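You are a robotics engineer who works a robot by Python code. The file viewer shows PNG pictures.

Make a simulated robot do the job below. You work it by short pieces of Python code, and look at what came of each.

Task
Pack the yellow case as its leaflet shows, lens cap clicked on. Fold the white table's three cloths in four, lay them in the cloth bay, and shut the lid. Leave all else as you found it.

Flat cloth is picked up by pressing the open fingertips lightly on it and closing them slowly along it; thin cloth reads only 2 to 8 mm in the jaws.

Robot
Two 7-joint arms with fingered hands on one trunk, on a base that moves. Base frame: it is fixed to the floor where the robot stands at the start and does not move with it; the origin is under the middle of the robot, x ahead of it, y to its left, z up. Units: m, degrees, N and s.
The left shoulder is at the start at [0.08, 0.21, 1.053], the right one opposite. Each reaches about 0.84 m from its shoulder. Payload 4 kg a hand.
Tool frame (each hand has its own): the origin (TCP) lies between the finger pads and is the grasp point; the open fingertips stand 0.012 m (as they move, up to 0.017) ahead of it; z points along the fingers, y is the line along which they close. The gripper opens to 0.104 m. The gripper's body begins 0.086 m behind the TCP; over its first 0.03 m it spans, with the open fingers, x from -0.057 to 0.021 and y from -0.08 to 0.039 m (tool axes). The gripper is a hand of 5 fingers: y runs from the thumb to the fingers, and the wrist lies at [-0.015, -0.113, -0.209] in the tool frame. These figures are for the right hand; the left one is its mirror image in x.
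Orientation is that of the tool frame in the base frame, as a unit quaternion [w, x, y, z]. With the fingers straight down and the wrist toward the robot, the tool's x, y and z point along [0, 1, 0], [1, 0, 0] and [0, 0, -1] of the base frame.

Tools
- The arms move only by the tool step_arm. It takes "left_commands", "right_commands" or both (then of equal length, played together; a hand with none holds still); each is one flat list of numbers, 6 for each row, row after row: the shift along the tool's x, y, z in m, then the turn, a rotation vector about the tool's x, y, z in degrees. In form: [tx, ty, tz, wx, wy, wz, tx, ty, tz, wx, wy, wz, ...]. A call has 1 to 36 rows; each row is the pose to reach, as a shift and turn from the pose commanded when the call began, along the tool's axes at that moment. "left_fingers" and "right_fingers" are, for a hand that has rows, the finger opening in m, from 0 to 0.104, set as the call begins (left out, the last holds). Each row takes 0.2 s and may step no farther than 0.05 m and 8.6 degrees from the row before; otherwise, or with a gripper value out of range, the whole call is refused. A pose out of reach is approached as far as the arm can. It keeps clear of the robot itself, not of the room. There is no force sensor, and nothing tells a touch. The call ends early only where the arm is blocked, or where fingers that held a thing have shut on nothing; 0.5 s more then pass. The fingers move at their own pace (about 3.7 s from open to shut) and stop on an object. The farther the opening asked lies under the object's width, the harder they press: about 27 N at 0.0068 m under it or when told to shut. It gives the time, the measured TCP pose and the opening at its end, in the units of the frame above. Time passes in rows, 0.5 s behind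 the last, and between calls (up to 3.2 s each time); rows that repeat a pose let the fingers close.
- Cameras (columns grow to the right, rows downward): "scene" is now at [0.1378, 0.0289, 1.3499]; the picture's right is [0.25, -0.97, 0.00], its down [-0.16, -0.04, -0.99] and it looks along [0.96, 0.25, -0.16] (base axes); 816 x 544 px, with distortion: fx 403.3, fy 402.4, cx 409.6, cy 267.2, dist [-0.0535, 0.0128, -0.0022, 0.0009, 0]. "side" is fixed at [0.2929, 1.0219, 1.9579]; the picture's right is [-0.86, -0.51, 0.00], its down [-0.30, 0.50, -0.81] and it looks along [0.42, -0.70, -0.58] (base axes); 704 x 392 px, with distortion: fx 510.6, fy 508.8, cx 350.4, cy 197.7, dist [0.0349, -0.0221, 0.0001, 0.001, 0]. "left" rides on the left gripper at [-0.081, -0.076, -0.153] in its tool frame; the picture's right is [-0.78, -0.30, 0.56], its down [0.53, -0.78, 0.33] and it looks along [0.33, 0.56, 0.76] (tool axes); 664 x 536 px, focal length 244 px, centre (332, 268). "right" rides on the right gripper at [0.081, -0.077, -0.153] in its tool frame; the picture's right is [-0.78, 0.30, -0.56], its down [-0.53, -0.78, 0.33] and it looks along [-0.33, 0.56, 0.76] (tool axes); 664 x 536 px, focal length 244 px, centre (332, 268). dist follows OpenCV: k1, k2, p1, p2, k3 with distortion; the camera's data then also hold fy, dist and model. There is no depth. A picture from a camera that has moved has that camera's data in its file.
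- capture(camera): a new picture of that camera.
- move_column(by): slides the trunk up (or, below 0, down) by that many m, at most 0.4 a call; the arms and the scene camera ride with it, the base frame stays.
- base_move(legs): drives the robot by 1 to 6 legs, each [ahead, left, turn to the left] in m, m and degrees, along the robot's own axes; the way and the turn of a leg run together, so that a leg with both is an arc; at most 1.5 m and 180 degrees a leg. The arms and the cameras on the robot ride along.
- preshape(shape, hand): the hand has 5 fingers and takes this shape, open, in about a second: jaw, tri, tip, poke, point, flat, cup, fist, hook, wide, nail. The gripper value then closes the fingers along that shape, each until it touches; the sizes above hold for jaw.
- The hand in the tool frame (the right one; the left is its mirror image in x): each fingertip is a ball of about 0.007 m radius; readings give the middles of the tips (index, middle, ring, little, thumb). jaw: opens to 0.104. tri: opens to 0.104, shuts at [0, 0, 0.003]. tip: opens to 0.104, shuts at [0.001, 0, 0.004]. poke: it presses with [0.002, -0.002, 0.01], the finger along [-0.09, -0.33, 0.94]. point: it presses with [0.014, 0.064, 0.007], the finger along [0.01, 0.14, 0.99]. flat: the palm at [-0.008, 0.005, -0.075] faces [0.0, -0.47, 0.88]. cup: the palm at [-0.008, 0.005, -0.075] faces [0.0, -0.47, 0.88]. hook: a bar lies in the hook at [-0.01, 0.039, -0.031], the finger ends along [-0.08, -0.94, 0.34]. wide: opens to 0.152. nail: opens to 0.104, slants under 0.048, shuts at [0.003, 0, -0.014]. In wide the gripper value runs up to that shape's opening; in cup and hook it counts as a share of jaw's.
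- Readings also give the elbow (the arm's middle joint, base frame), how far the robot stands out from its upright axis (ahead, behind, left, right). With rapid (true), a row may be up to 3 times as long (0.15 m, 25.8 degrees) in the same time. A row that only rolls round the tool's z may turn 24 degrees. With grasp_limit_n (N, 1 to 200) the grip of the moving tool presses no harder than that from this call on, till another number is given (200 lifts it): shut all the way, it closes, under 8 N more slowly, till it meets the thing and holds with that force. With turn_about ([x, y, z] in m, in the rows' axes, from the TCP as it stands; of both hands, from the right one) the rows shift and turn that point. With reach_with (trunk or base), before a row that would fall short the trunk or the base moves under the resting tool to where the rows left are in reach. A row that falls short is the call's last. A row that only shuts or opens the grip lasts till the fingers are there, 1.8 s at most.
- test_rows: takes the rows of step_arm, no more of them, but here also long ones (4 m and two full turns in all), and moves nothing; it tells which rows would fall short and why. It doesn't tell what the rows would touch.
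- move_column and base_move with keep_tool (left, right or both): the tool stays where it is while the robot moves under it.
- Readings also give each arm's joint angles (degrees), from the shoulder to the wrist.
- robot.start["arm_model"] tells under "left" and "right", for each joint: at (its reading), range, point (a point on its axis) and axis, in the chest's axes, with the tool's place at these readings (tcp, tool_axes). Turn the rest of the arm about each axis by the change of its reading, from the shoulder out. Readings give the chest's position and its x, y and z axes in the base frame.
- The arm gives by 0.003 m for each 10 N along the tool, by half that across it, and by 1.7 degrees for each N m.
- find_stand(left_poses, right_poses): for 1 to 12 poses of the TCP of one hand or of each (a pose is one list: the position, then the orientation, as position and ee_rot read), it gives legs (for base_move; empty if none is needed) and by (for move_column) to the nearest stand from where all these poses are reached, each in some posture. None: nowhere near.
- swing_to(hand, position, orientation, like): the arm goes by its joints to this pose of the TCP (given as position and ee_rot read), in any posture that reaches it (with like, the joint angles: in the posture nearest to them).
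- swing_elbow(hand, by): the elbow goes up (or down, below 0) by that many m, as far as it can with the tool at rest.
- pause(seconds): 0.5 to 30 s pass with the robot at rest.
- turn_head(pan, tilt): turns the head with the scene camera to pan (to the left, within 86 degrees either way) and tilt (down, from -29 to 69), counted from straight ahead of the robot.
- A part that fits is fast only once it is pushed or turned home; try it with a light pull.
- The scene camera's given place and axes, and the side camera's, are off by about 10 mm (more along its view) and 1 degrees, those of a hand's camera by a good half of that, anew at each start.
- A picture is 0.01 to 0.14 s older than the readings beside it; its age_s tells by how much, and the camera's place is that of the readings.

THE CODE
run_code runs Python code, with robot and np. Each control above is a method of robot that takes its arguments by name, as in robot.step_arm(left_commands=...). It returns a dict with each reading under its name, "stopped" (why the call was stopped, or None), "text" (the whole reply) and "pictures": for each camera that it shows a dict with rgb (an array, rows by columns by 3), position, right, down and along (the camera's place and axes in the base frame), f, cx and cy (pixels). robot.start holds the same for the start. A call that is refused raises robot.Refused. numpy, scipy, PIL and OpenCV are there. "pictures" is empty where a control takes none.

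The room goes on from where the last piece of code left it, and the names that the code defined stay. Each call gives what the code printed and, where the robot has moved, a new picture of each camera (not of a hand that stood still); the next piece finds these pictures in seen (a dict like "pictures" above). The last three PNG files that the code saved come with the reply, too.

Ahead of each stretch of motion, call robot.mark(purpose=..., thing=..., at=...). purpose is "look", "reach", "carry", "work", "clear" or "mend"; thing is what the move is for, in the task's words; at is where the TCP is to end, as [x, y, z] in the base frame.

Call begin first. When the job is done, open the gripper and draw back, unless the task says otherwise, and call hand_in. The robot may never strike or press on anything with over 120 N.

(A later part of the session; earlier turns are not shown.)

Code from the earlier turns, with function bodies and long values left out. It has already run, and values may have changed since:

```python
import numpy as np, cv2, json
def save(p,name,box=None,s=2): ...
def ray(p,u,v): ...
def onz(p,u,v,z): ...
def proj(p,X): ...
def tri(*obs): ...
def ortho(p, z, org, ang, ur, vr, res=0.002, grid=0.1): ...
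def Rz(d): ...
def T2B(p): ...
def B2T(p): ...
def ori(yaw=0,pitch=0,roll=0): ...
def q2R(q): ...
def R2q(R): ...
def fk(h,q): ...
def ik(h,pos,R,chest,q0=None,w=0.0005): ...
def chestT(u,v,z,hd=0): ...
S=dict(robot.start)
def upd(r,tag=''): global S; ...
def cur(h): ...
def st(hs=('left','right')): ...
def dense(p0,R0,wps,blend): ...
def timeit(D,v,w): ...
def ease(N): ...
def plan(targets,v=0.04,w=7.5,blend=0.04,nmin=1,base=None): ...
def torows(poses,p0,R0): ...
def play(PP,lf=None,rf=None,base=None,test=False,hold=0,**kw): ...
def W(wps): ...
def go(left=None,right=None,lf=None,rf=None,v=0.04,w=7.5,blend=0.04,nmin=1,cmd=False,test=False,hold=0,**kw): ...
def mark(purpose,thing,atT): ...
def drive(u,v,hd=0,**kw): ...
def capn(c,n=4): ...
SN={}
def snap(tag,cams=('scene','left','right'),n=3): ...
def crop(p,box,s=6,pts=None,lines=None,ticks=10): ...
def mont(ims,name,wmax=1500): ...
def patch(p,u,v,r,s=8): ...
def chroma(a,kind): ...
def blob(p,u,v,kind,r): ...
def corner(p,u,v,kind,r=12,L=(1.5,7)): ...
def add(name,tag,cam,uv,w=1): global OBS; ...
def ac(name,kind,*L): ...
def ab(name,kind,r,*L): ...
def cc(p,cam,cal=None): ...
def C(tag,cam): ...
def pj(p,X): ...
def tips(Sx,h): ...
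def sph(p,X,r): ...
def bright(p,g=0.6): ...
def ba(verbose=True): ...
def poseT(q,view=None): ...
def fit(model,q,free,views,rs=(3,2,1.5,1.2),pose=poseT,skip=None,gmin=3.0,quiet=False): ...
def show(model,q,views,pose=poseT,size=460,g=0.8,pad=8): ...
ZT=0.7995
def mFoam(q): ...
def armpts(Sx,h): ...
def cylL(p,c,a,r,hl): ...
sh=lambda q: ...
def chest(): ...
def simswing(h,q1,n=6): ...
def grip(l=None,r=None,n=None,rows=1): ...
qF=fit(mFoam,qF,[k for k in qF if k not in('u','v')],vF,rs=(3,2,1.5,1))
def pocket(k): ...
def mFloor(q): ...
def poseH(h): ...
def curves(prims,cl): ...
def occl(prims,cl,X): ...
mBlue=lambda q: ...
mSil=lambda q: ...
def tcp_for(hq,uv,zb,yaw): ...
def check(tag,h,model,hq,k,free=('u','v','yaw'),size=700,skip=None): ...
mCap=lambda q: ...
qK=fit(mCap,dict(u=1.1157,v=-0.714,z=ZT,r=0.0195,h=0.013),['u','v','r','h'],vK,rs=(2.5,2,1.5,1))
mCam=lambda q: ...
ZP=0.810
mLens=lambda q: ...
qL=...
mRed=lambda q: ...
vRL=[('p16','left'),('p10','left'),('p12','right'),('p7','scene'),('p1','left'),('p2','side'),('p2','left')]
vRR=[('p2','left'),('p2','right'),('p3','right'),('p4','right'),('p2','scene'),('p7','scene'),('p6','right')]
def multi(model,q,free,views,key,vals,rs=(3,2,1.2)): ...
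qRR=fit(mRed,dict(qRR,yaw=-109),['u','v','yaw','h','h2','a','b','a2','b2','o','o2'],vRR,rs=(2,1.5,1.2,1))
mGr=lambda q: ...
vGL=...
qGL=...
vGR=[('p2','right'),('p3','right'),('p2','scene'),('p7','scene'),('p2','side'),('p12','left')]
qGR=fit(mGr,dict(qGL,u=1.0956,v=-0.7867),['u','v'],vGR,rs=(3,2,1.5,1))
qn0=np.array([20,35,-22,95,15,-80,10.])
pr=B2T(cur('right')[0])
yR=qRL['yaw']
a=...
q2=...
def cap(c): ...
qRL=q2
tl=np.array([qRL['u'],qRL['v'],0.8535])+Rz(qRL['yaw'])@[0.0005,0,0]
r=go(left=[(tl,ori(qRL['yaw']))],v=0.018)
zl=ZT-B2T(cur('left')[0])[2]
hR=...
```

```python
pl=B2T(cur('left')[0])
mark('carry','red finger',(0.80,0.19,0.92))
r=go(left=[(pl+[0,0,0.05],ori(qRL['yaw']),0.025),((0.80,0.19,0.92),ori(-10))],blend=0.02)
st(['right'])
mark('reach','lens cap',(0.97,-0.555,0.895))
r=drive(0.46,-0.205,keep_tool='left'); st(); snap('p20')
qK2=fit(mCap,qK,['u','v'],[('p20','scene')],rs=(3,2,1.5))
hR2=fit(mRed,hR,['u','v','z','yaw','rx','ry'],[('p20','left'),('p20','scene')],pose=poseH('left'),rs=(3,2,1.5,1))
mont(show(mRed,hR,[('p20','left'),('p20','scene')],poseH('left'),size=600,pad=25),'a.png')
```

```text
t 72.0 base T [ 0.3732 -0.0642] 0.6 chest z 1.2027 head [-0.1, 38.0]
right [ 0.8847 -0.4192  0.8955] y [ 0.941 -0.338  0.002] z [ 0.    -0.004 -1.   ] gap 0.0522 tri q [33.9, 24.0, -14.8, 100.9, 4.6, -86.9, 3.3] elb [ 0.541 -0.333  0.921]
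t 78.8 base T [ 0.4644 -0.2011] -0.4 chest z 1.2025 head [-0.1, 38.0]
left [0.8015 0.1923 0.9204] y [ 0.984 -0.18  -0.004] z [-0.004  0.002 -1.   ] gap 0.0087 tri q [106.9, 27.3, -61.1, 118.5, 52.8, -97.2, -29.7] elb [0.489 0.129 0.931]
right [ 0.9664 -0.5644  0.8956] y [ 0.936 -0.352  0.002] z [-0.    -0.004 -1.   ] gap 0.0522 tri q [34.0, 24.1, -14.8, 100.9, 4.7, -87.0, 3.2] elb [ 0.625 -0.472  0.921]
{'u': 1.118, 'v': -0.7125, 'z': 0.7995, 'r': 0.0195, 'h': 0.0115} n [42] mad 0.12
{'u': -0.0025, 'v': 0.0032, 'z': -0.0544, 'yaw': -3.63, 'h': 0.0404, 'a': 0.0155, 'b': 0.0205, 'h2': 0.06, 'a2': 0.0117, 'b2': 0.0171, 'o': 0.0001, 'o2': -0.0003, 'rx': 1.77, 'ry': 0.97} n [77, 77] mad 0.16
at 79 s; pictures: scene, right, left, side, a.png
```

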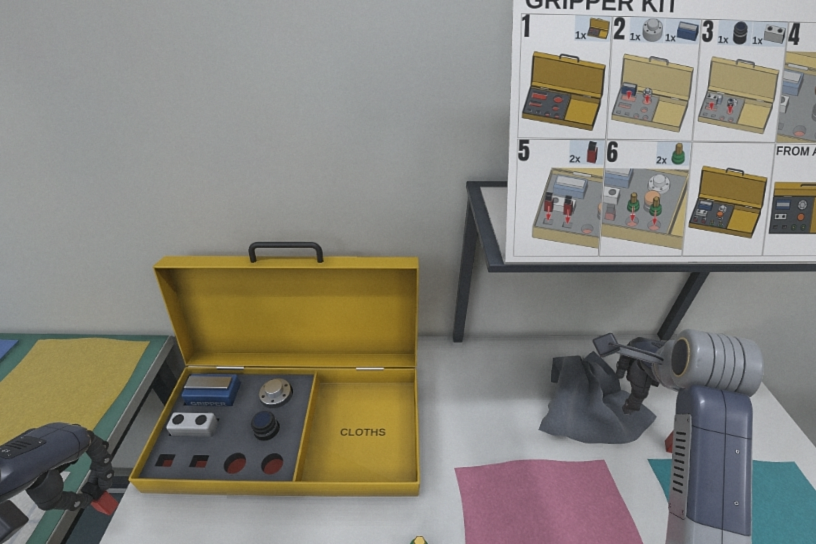

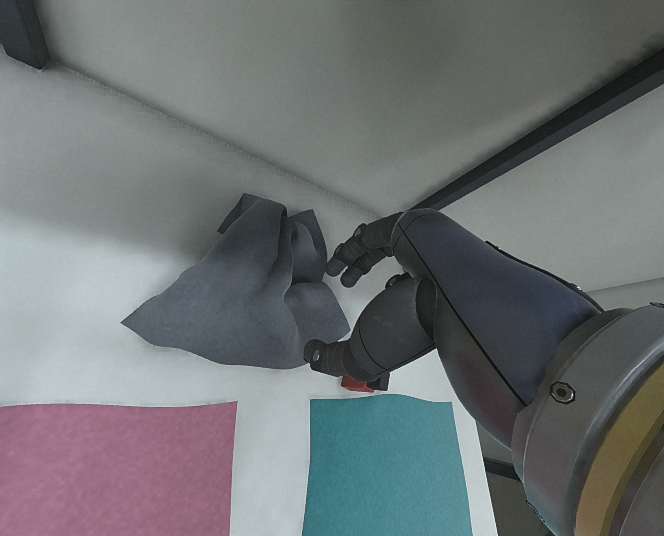

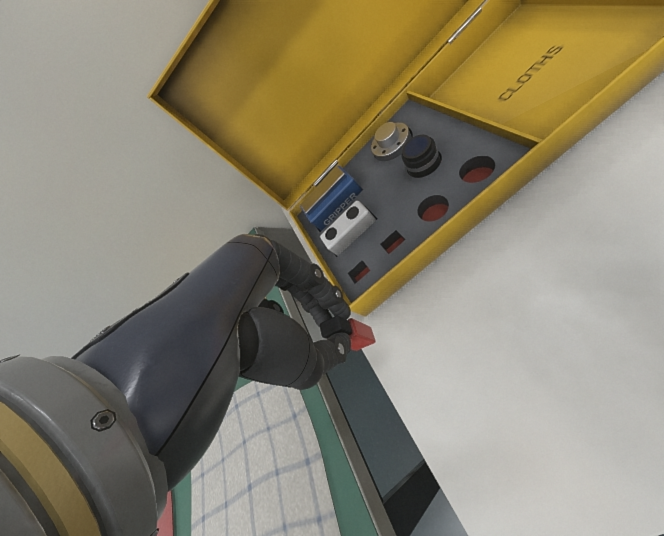

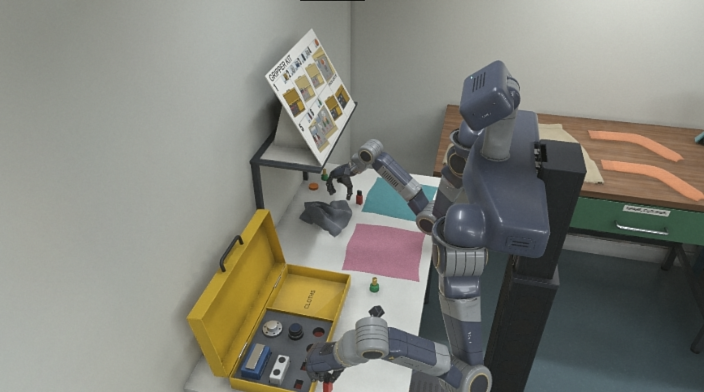

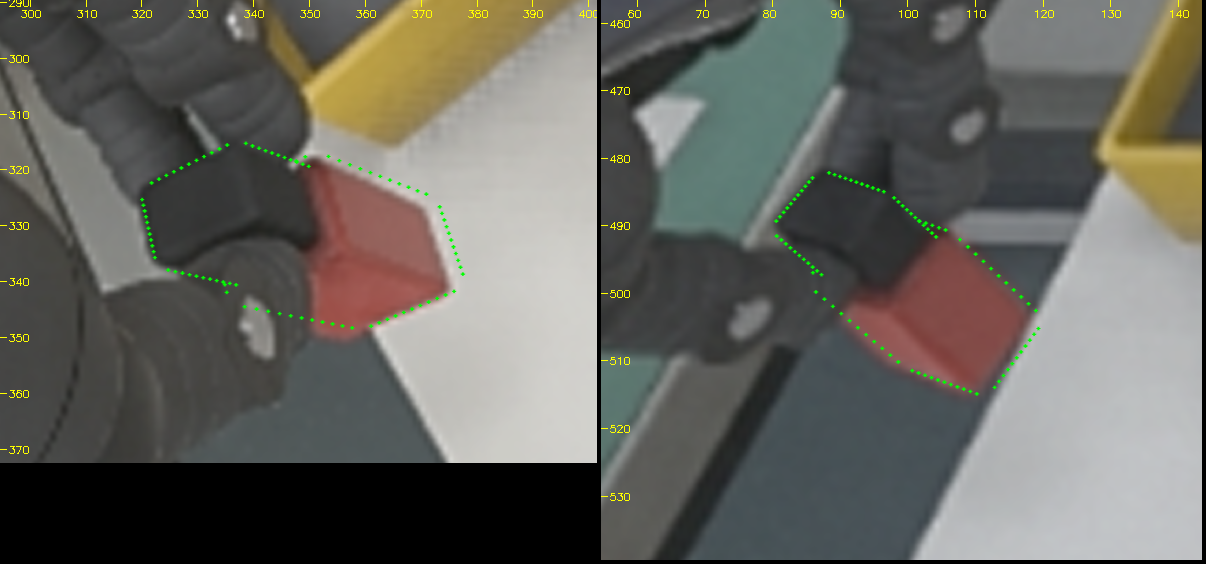

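```python
mPost=lambda q:[('box',0,0,0,0.3,q['a'],q['b'])]
vP=[('p4','right'),('p5','right'),('p2','scene'),('p3','right'),('p2','left'),('p7','scene')]
qP=fit(mPost,dict(u=1.168,v=-0.766,z=ZT,yaw=0,a=0.02,b=0.02),['u','v','a','b'],vP,rs=(4,3,2,1.5))
print('wall foot',B2T(onz(C('p4','right'),200,100,ZT)),B2T(onz(C('p20','scene'),560,338,ZT)),B2T(onz(C('p18','right'),180,68,ZT)))
pL,RL=np.array(SN['p15']['S']['left_position']),q2R(SN['p15']['S']['left_ee_rot'])
for nm,uv,x0 in (('ring j1',(213,44),0.018),('ring j2',(185,18),0.018),('ring low',(213,51.5),0.025)):
    o,d=ray(C('p15','right'),*uv); o=RL.T@(o-pL); d=RL.T@d; print(nm,o+d*(x0-o[0])/d[0])
g0=T2B([1.04,-0.55,0.82])
mont([crop(bright(C(*v)),(*(pj(C(*v),g0)[0]-w),*(pj(C(*v),g0)[0]+w)),240/w,ticks=20) for v,w in ((('p20','scene'),70),(('p2','scene'),60),(('p20','right'),130),(('p2','left'),85),(('p6','right'),110),(('p2','side'),35))],'a.png')
mont([crop(bright(SN['p19']['left']),(130,90,240,220),5),crop(bright(SN['p13']['left']),(130,50,290,200),4.4)],'b.png')
```

```text
{'u': 1.1675, 'v': -0.7662, 'z': 0.7995, 'yaw': 0, 'a': 0.0191, 'b': 0.0193} n [43, 39, 59, 43, 18, 72] mad 0.2
wall foot [ 1.1727 -0.5469  0.7995] [ 1.1652 -0.5375  0.7995] [ 1.1702 -0.2578  0.7995]
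ring j1 [ 0.018   0.0165 -0.0388]
ring j2 [ 0.018  -0.0067 -0.0488]
ring low [ 0.025   0.0196 -0.028 ]
at 79 s; pictures: a.png, b.png
```

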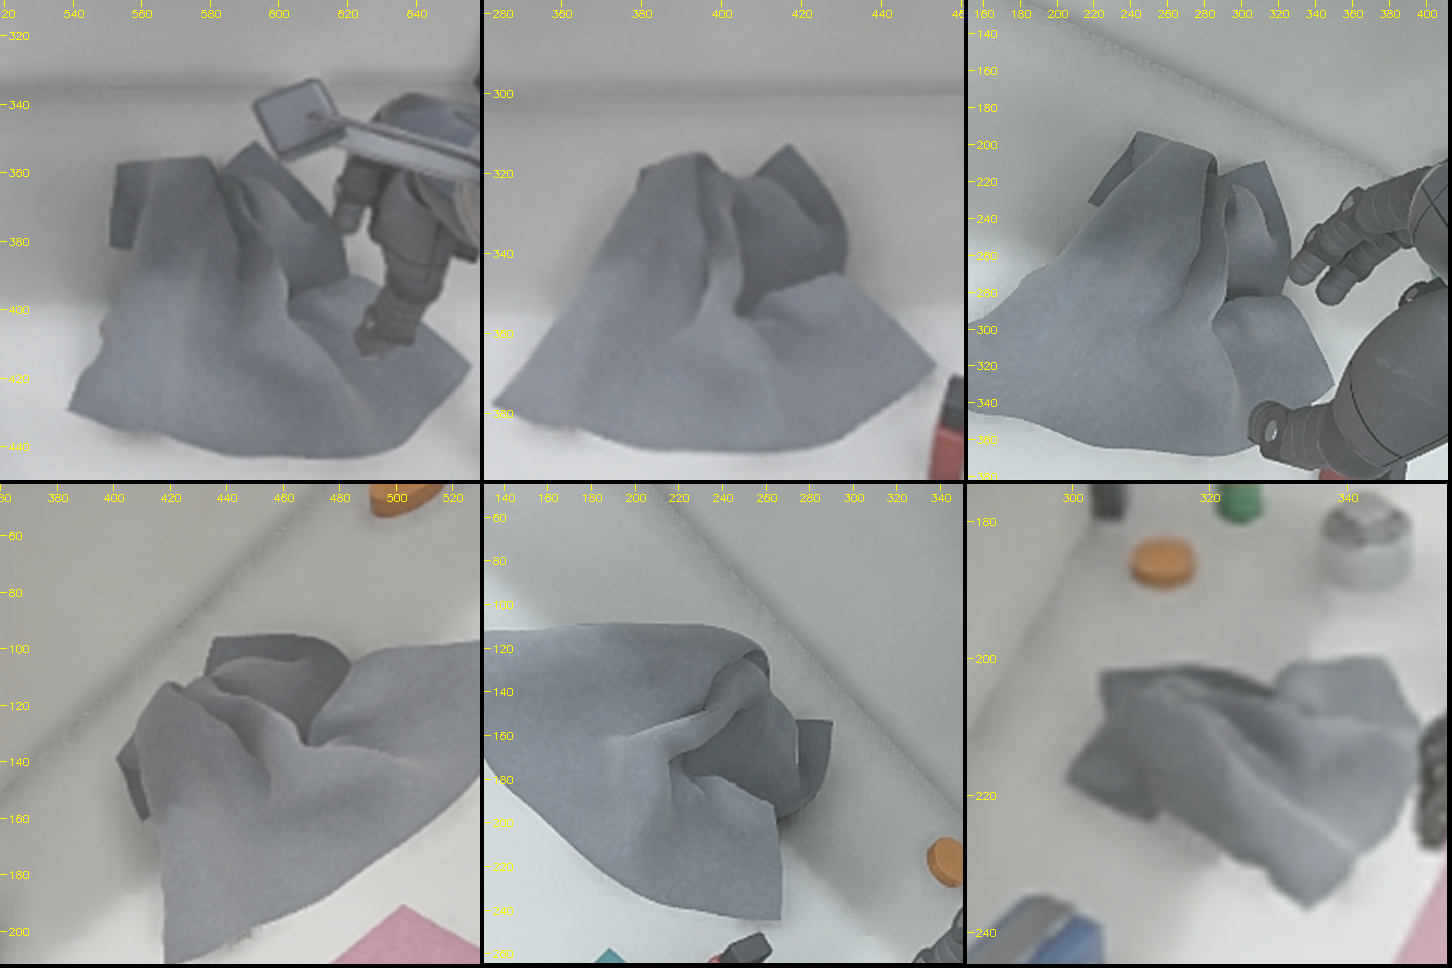

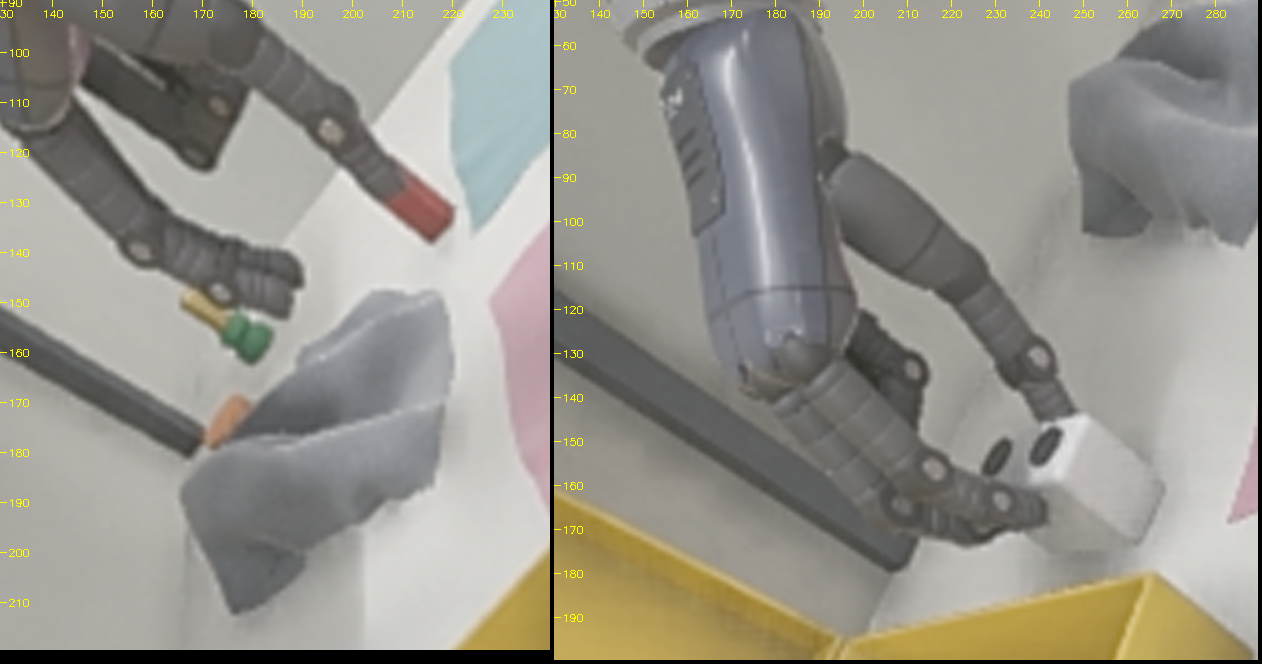

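```python
print('cloth apex',B2T(tri((C('p2','scene'),396,315),(C('p2','left'),420,112),(C('p20','scene'),580,356))[0]))
mont([crop(bright(SN['p4']['scene']),(620,420,740,530),5),crop(bright(SN['p17']['right']),(90,200,230,310),5)],'a.png')
print('reach');r=go(right=[((1.03,-0.675,0.89),ori(-15)),((qK['u'],qK['v'],0.875),ori(-14)),((qK['u'],qK['v'],0.8115),ori(-14))],test=True)
```

```text
cloth apex [ 1.079  -0.5388  0.8445]
reach
9 rows; every row is in reach
right fingertips at the last pose, as now bent (base frame): [[1.308, -0.353, 0.807], [1.309, -0.371, 0.807], [1.27, -0.389, 0.866], [1.269, -0.401, 0.873], [1.241, -0.365, 0.808]]
at 79 s; pictures: scene, side, a.png
```

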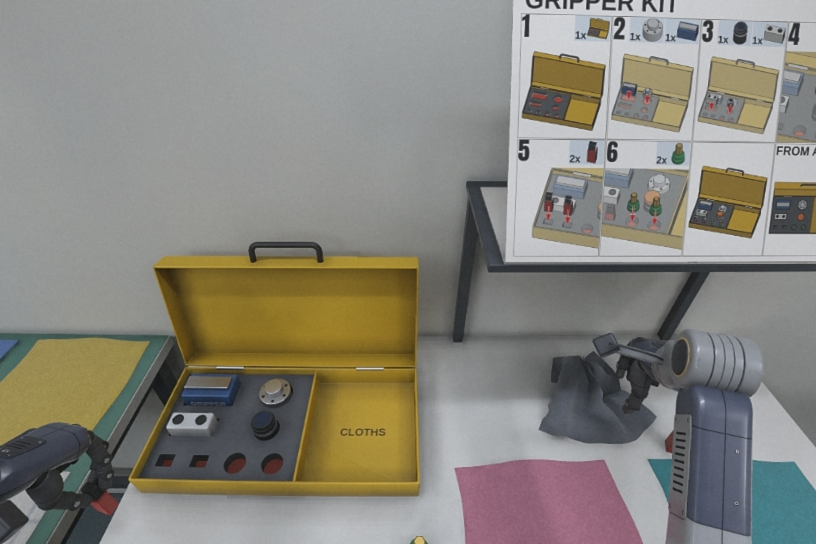

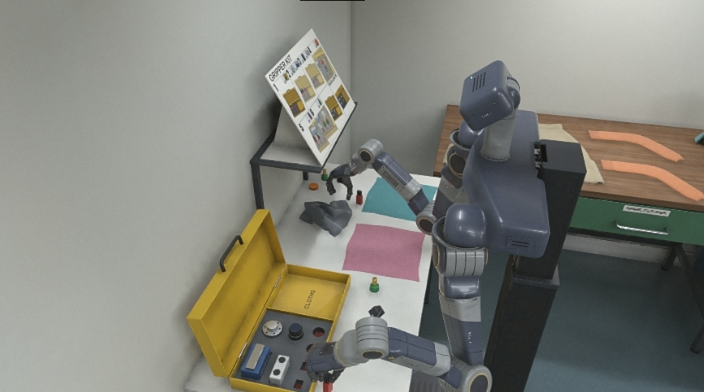

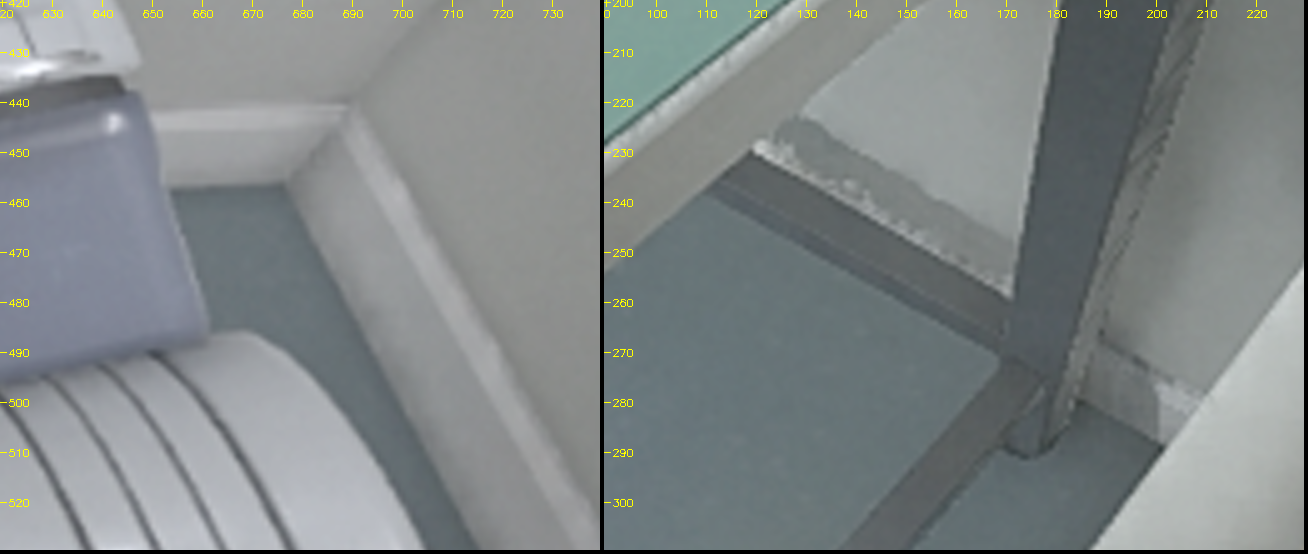

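```python
f_=B2T(onz(C('p4','scene'),676.5,456,0)); print('skirting foot',f_,B2T(onz(C('p17','right'),190,283,0)))
o,d=ray(C('p4','scene'),688,443); s_=(f_[0]-B2T(o)[0])/B2T(d)[0]; zt=(o+s_*d)[2]; wall=B2T(onz(C('p4','scene'),690.5,440,zt)); print('wall',wall)
if wall[0]>1.18:
    mark('reach','lens cap',(qK['u'],qK['v'],0.8115))
    r=go(right=[((1.03,-0.675,0.888),ori(-15)),((qK['u'],qK['v'],0.87),ori(-14),0.03),((qK['u'],qK['v'],0.84),ori(-14),0.015)],rf=0.049,blend=0.025)
    st(['right']); snap('p21',('right','scene'))
    qK2=fit(mCap,qK,['u','v'],[('p21','right')],rs=(3,2,1.5)); print(S['right_fingertips'])
    mont(show(mCap,qK2,[('p21','right')],pad=50,size=700),'a.png')
```

```text
skirting foot [ 1.1648 -1.5724  0.    ] [1.1614 0.3006 0.    ]
wall [ 1.1757 -1.5881  0.0954]
at 79 s; pictures: none, as the robot has not moved
```

```python
pR,RR=np.array(SN['p19']['S']['right_position']),q2R(SN['p19']['S']['right_ee_rot'])
for nm,uv,x0 in (('PIP',(157.8,139.6),0.0165),('DIP',(173.8,148),0.0155)):
    o,d=ray(C('p19','left'),*uv); o=RR.T@(o-pR); d=RR.T@d; print(nm,o+d*(x0-o[0])/d[0])
print(S['right_fingertips'][0])
yK=-20; tk=np.array([qK['u'],qK['v'],0])+Rz(yK)@[-0.001,0,0]
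mark('reach','lens cap',(tk[0],tk[1],0.8115))
r=go(right=[((1.03,-0.67,0.888),ori(yK)),((tk[0]-0.003,tk[1],0.865),ori(yK),0.03),((tk[0],tk[1],0.835),ori(yK),0.012)],rf=0.046,blend=0.025)
st(['right']); snap('p21',('right','scene'))
qK2=fit(mCap,qK,['u','v'],[('p21','right')],rs=(3,2,1.5)); print(S['right_fingertips'])
mont(show(mCap,qK2,[('p21','right')],pad=50,size=700),'a.png')
```

```text
PIP [ 0.0165  0.0443 -0.0357]
DIP [ 0.0155  0.0404 -0.0105]
[0.0087, 0.0323, 0.0043]
t 81.3 base T [ 0.4643 -0.2011] -0.4 chest z 1.2025 head [-0.1, 38.0]
right [ 1.1162 -0.7141  0.835 ] y [ 0.94  -0.342 -0.   ] z [ 0.001  0.003 -1.   ] gap 0.0462 tri q [33.8, 56.9, -8.8, 34.2, 14.1, -54.2, -11.1] elb [ 0.739 -0.546  1.022]
{'u': 1.1157, 'v': -0.7139, 'z': 0.7995, 'r': 0.0195, 'h': 0.0115} n [55] mad 0.19
[[0.009, 0.0301, 0.0031], [-0.009, 0.0302, 0.0037], [-0.0258, -0.0068, -0.0553], [-0.0361, -0.0075, -0.0623], [-0.0002, -0.0312, 0.0033]]
at 81 s; pictures: scene, right, side, a.png
```

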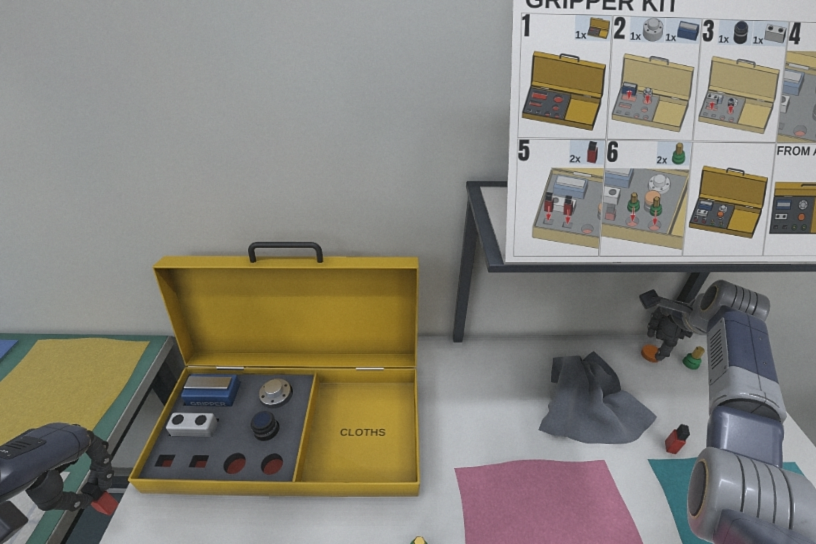

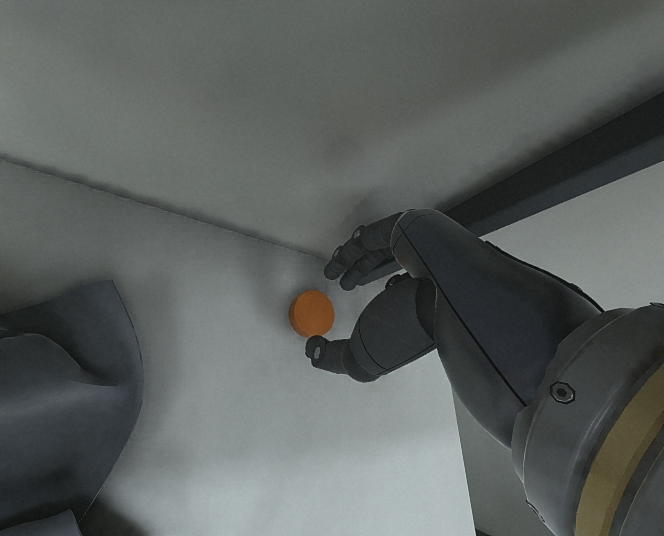

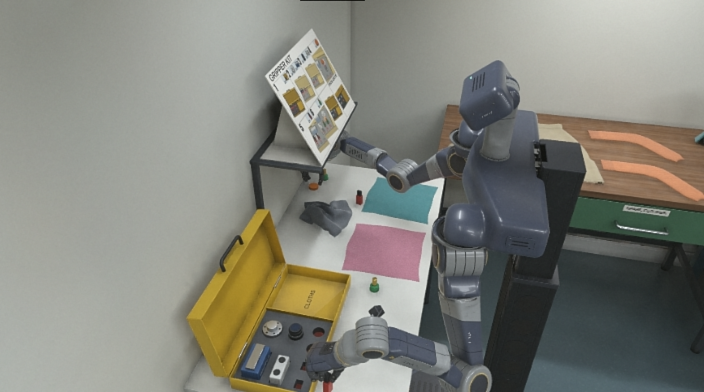

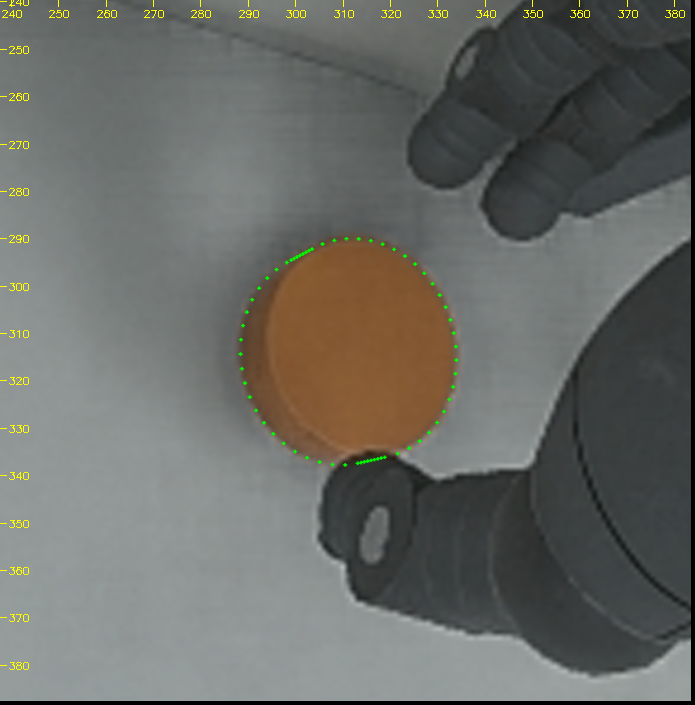

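```python
r=go(right=[((qK2['u'],qK2['v'],0.8112),ori(yK))],v=0.01)
grip(r=0,n=15); snap('p22',('right','scene'))
zr=ZT-B2T(cur('right')[0])[2]
hK=fit(mCap,dict(qK,u=-0.001,v=0,z=zr,yaw=0,rx=0,ry=0),['u','v'],[('p22','right')],pose=poseH('right'),rs=(3,2,1.5,1))
mont(show(mCap,hK,[('p22','right'),('p22','scene')],poseH('right'),size=600,pad=20),'a.png')
```

```text
right gap 0.0324 [[0.0099, 0.0221, 0.0036], [-0.009, 0.0231, 0.0042], [0.0, -0.0249, 0.002]] [ 1.1155 -0.7144  0.8117]
{'u': -0.001, 'v': -0.0005, 'z': np.float64(-0.0122), 'r': 0.0195, 'h': 0.0115, 'yaw': 0, 'rx': 0, 'ry': 0} n [56] mad 0.19
at 85 s; pictures: scene, right, side, a.png
```

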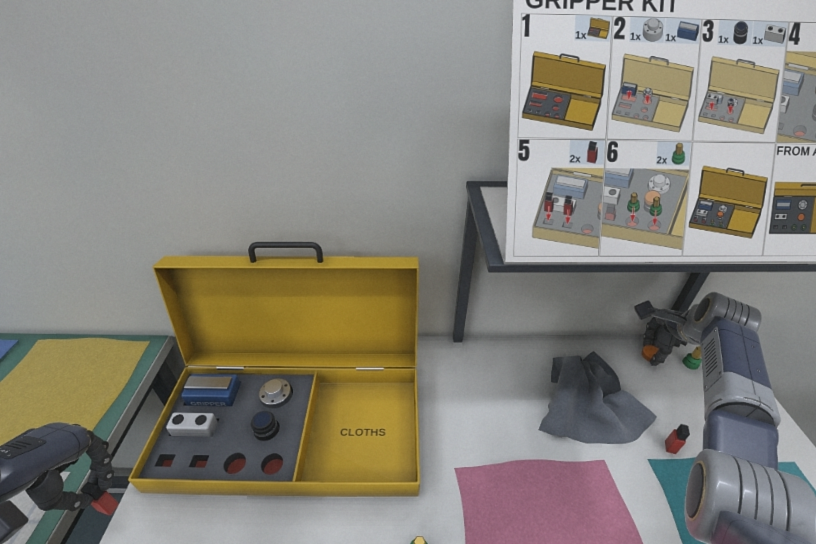

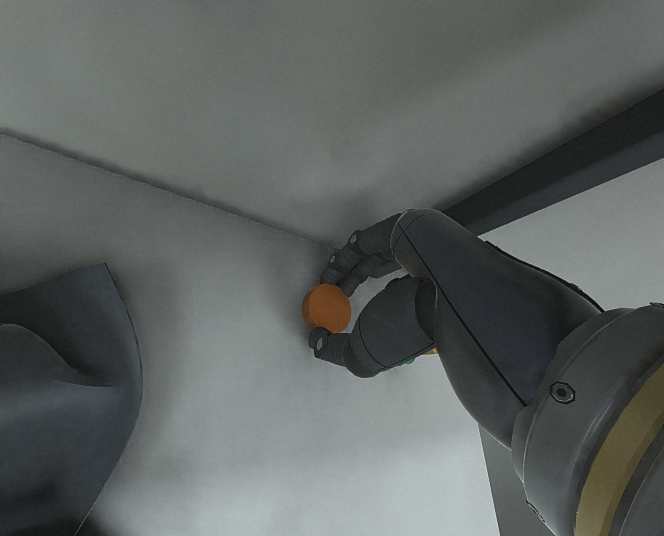

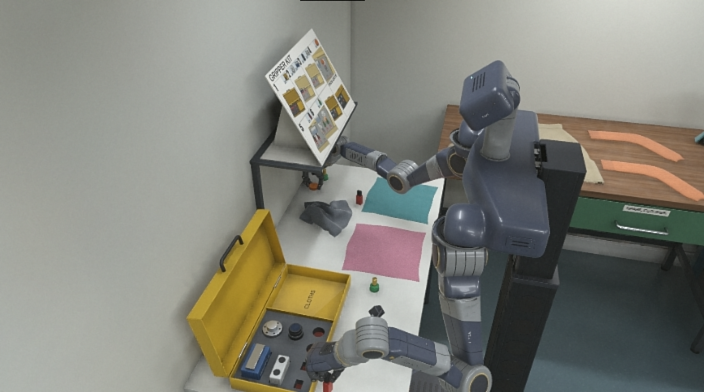

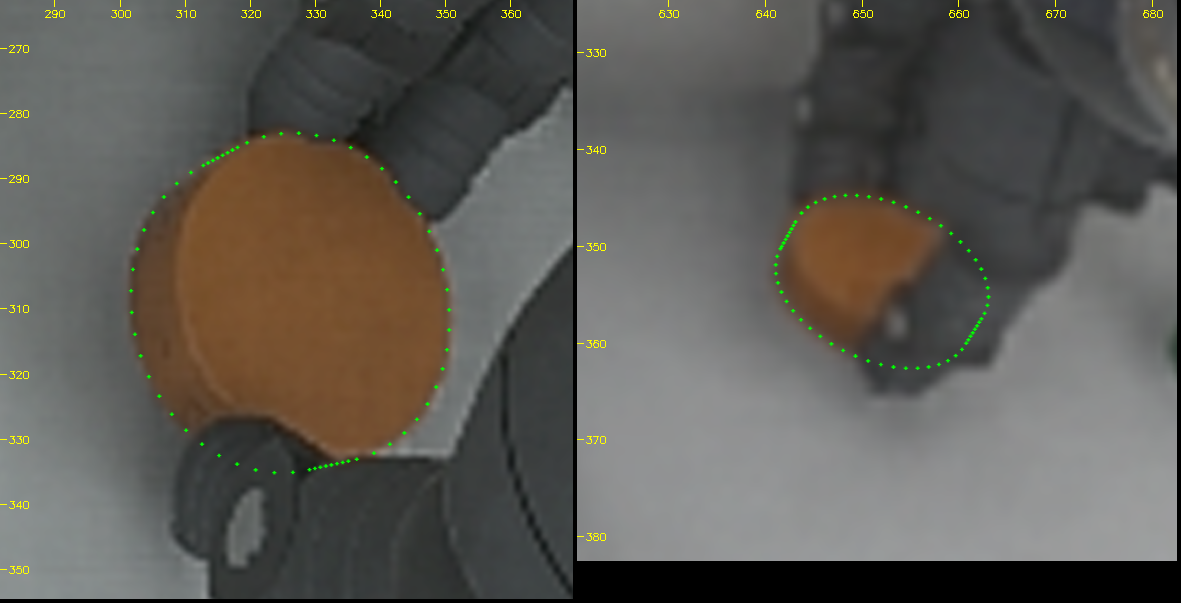

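```python
pr=B2T(cur('right')[0])
mark('carry','lens cap',(0.939,0.025,0.885))
r=go(right=[(pr+[0,0,0.012],ori(yK),0.006),(pr+[-0.012,0.004,0.03],ori(yK),0.012)],blend=0.006)
snap('p23',('right','scene')); st(['right']); print(S['right_fingertips'])
hK2=fit(mCap,hK,['u','v','z','rx','ry'],[('p23','right'),('p23','scene')],pose=poseH('right'),rs=(2,1.5,1))
mont(show(mCap,hK,[('p23','right'),('p23','scene')],poseH('right'),size=600,pad=20),'a.png')
```

```text
t 86.7 base T [ 0.4643 -0.2011] -0.4 chest z 1.2025 head [-0.1, 38.0]
right [ 1.1042 -0.7108  0.8412] y [ 0.939 -0.344  0.   ] z [ 0.  0. -1.] gap 0.0318 tri q [34.6, 53.8, -8.7, 40.8, 13.5, -57.6, -10.6] elb [ 0.729 -0.543  1.01 ]
[[0.0099, 0.0221, 0.0036], [-0.0089, 0.0218, 0.004], [-0.0256, -0.0048, -0.0648], [-0.0365, -0.006, -0.0701], [0.0001, -0.0241, 0.0034]]
{'u': -0.0013, 'v': -0.001, 'z': -0.0124, 'r': 0.0195, 'h': 0.0115, 'yaw': 0, 'rx': -3.72, 'ry': 1.38} n [56, 47] mad 0.1
at 87 s; pictures: scene, right, side, a.png
```

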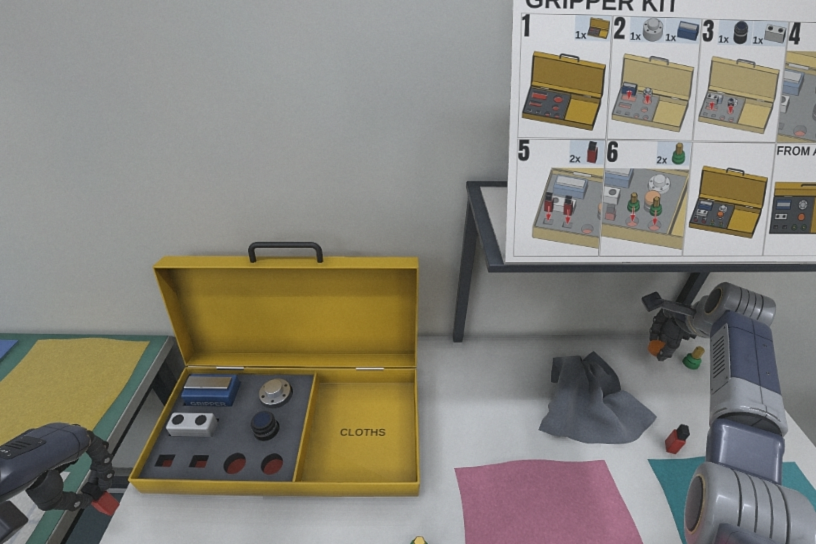

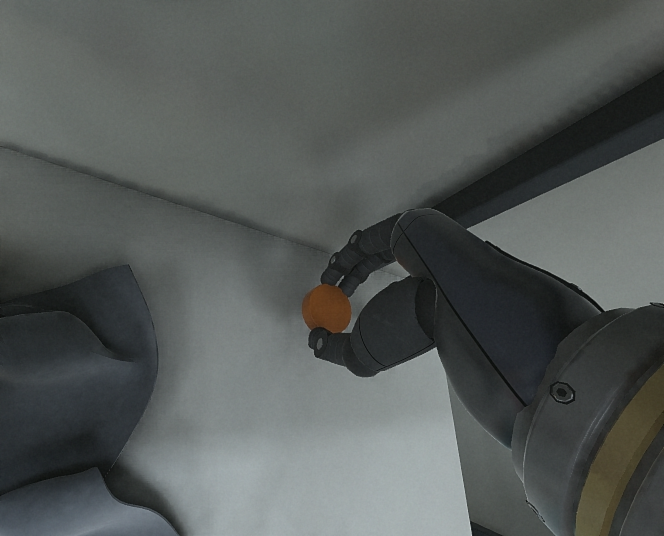

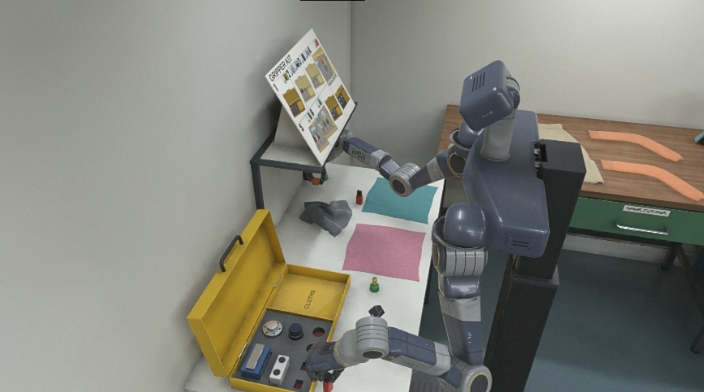

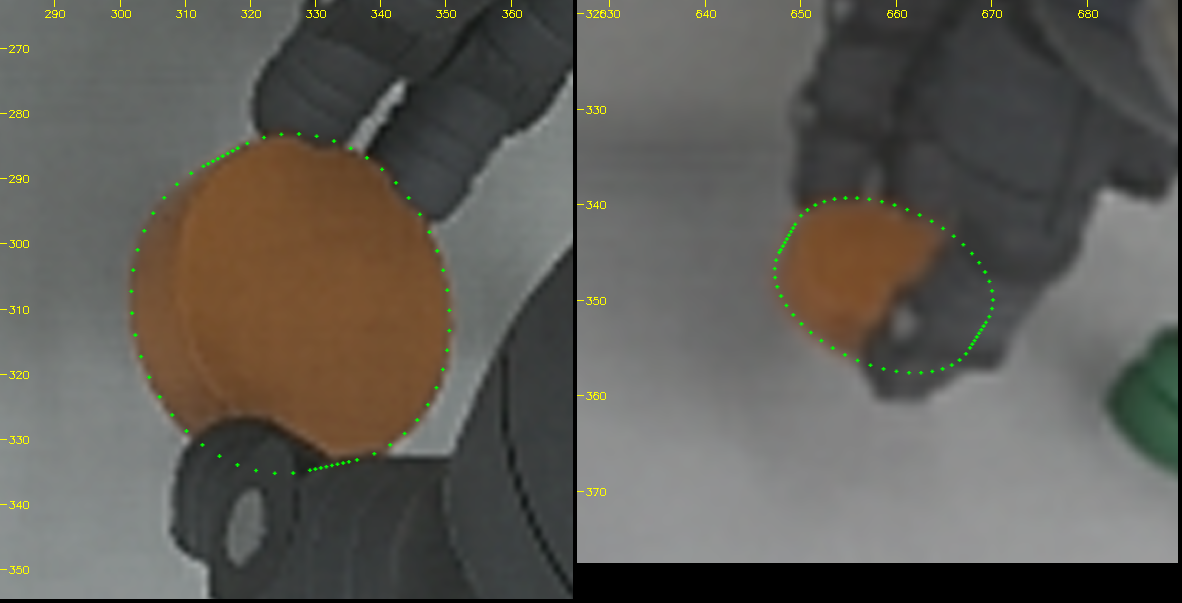

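```python
mLensTop=lambda q:[('circ',0,0,0,0.0504,0.0128),('cyl',0,0,0.031,0.0461,0.0184,0.001)]
qLp=fit(mLensTop,dict(u=0.939,v=0.024,z=ZP),['u','v','z'],[('p20','scene'),('p20','left'),('p16','right'),('p17','right'),('p16','left')],rs=(2,1.5,1))
yw=48; t=tcp_for(hK,(qLp['u'],qLp['v']),0.8604+0.010,yw); print(t)
mark('carry','lens cap',t)
a=dict(right=[((1.06,-0.68,0.888),ori(-17),0.03),((0.95,-0.35,0.895),ori(12)),(t+[-0.004,-0.015,0.018],ori(yw)),(t,ori(yw),0.012)])
r=go(**a,blend=0.04)
snap('p24'); st()
hK=fit(mCap,hK,['u','v'],[('p24','right')],pose=poseH('right'),rs=(2,1.5,1))
mont([crop(bright(SN['p24']['right']),(260,255,380,375),5),crop(bright(SN['p24']['left']),(370,90,470,190),6),crop(bright(SN['p24']['scene']),(220,380,300,460),6)],'a.png')
```

```text
{'u': 0.9386, 'v': 0.0259, 'z': 0.8128} n [79, 57, 73, 43, 64] mad 0.3
[0.9389 0.027  0.8826]
right off target by [-0.0032  0.0002  0.    ]
t 92.6 base T [ 0.4643 -0.2011] -0.4 chest z 1.2024 head [-0.1, 38.0]
left [0.8018 0.1933 0.9199] y [ 0.984 -0.18  -0.003] z [-0.003  0.001 -1.   ] gap 0.0084 tri q [106.9, 27.2, -61.1, 118.6, 52.8, -97.3, -29.7] elb [0.489 0.129 0.931]
right [0.9358 0.0271 0.8826] y [0.668 0.745 0.   ] z [ 0.002 -0.001 -1.   ] gap 0.0318 tri q [-26.6, 49.5, -37.7, 64.7, 20.2, -69.4, 13.7] elb [ 0.742 -0.323  0.996]
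{'u': -0.001, 'v': 0.0002, 'z': np.float64(-0.0122), 'r': 0.0195, 'h': 0.0115, 'yaw': 0, 'rx': 0, 'ry': 0} n [55] mad 0.23
at 93 s; pictures: scene, right, side, a.png
```

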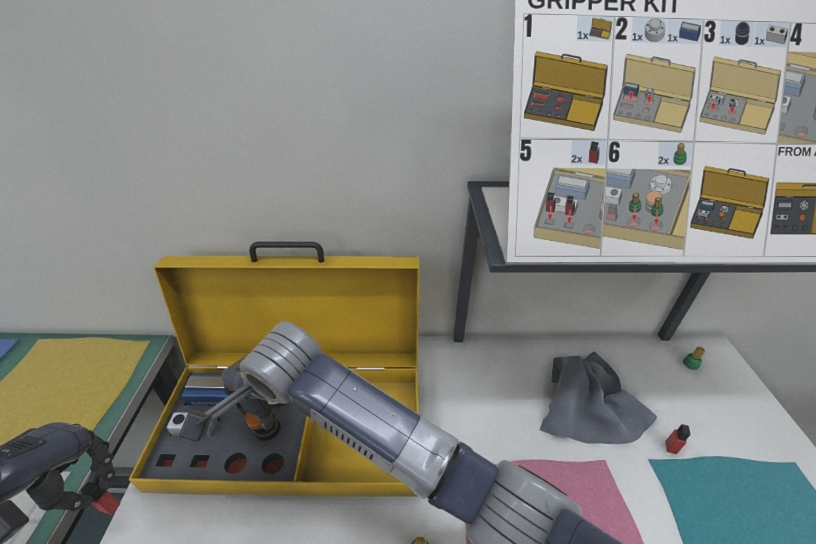

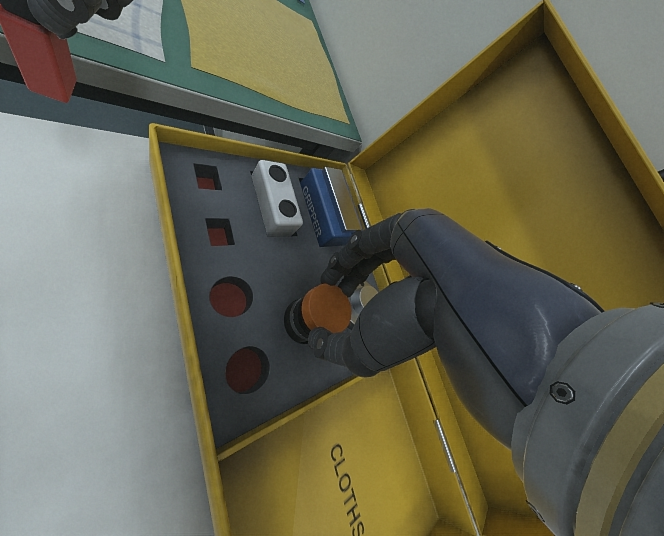

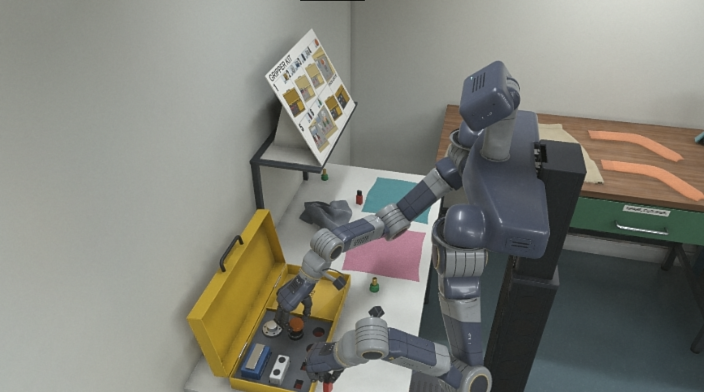

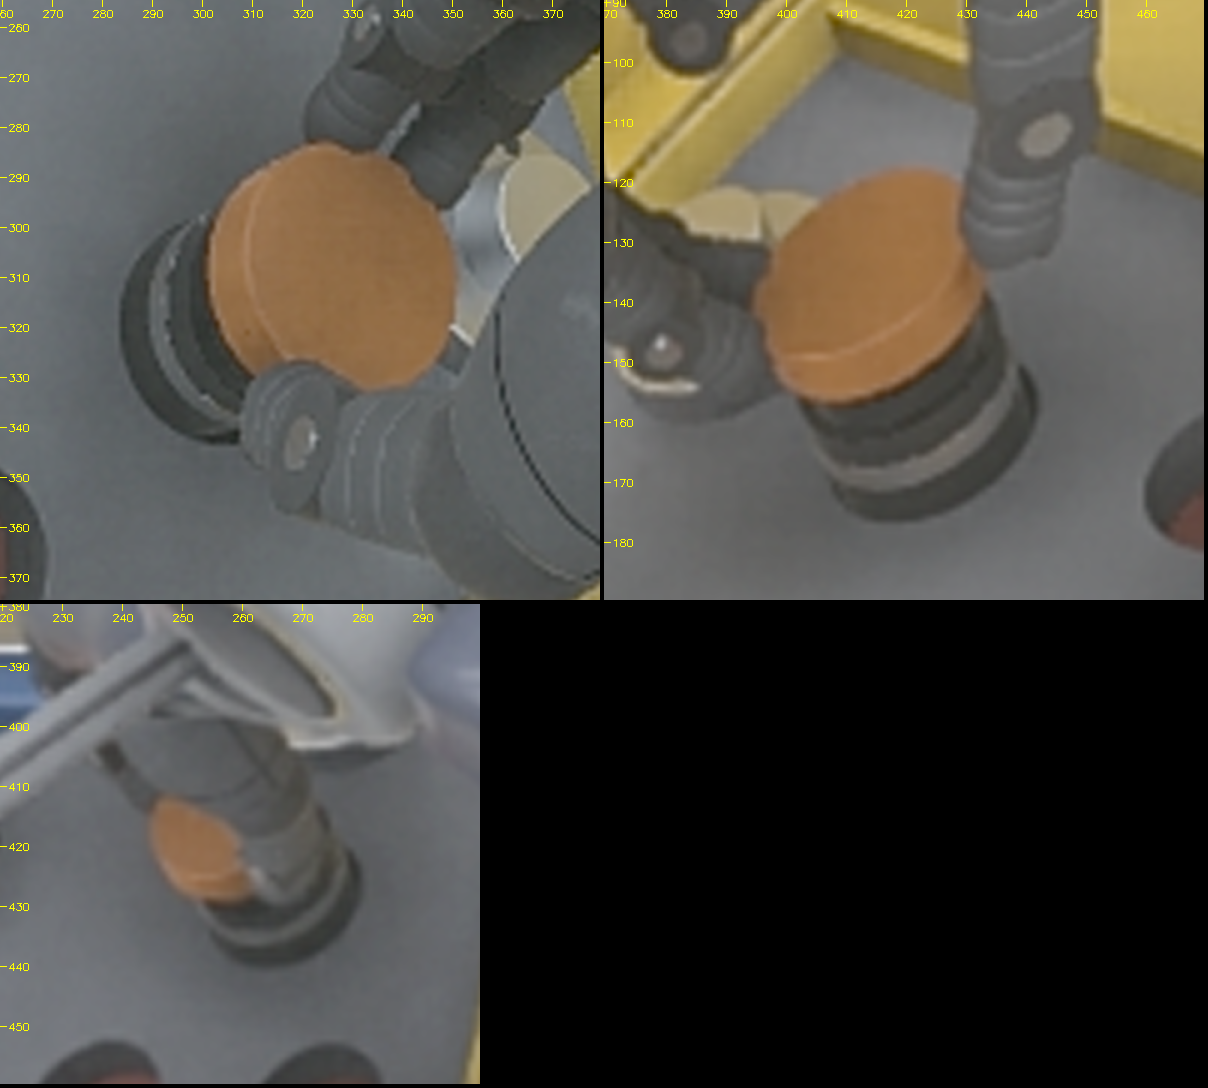

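```python
# lens band heights from when it stood on the table
mBand=lambda q:[('cyl',0,0,q['b0'],q['b1'],0.0186)]
def front_only(q,h):  # keep only samples on the camera's side
    pass
def mk_skip(views,qq):
    sk={}
    for v in views:
        cl=B2T(C(*v)['position'])-[qq['u'],qq['v'],qq['z']]
        sk[v]=(lambda cl:(lambda a,X:((X[:,:2]@cl[:2])/np.linalg.norm(cl[:2])<0.005)))(cl)
    return sk
vb=[('p12','left'),('p10','left'),('p2','scene'),('p1','right'),('p1','left')]
qb=fit(mBand,dict(qL,b0=0.030,b1=0.035),['b0','b1'],vb,rs=(1.5,1.2,1),skip=mk_skip(vb,qL))
mLP=lambda q:[('cyl',0,0,qb['b0'],qb['b1'],0.0186),('circ',0,0,0,0.0504,0.0128),('cyl',0,0,0.036,0.0461,0.0184,0.001)]
def sk2(views,qq,top=True):
    sk={}
    for v in views:
        cl=B2T(C(*v)['position'])-[qq['u'],qq['v'],qq['z']]
        sk[v]=(lambda cl:(lambda a,X:(((X[:,:2]@cl[:2])/np.linalg.norm(cl[:2])<0.005)&(X[:,2]<0.0355))|((X[:,2]>0.0355)&(X[:,2]<0.0375))|((X[:,2]>0.0355)&(not top))))(cl)
    return sk
for vs in ([('p20','scene'),('p20','left'),('p16','right'),('p17','right'),('p16','left')],):
    qLp=fit(mLP,dict(u=0.939,v=0.025,z=0.811),['u','v','z'],vs,rs=(1.5,1.2,1),skip=sk2(vs,qLp))
ims=show(mLP,qLp,vs[:3],size=360)
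v24=[('p24','right'),('p24','left'),('p24','scene')]
for v in v24:
    l=fit(mLP,qLp,['u','v'],[v],rs=(1.5,1.2,1),skip=sk2([v],qLp,False),quiet=True)
    k=fit(mCap,hK,['u','v'],[v],pose=poseH('right'),rs=(2,1.5,1),quiet=True); o=B2T(poseH('right')(k,v)[1])
    f=fit(mFoam,qF,['u','v','yaw'],[v],rs=(3,2,1.2),quiet=True)
    print(v,'lens',round(l['u'],4),round(l['v'],4),'cap',o,'shift',((np.array([l['u'],l['v']])-o[:2])*1000).round(1),'foam',round(f['u'],4),round(f['v'],4))
    ims+=show(mLP,l,[v],size=360)+show(mCap,k,[v],poseH('right'),size=360)
mont(ims,'a.png')
```

```text
{'u': 0.682, 'v': -0.0692, 'z': 0.7995, 'r': 0.0184, 'h': 0.0461, 'r2': 0.0176, 'h2': 0.0504, 'rg': 0.0128, 'b0': 0.0288, 'b1': 0.036} n [29, 22, 28, 30, 29] mad 0.23
{'u': 0.9381, 'v': 0.026, 'z': 0.8118} n [66, 59, 71, 59, 75] mad 0.24
('p24', 'right') lens 0.9382 0.0248 cap [0.9349 0.0265 0.8704] shift [ 3.2 -1.7] foam 0.9499 0.0792
('p24', 'left') lens 0.9374 0.0263 cap [0.9339 0.0275 0.8704] shift [ 3.6 -1.2] foam 0.9496 0.08
('p24', 'scene') lens 0.9381 0.0246 cap [0.9345 0.027  0.8704] shift [ 3.6 -2.4] foam 0.9501 0.0794
at 93 s; pictures: a.png
```

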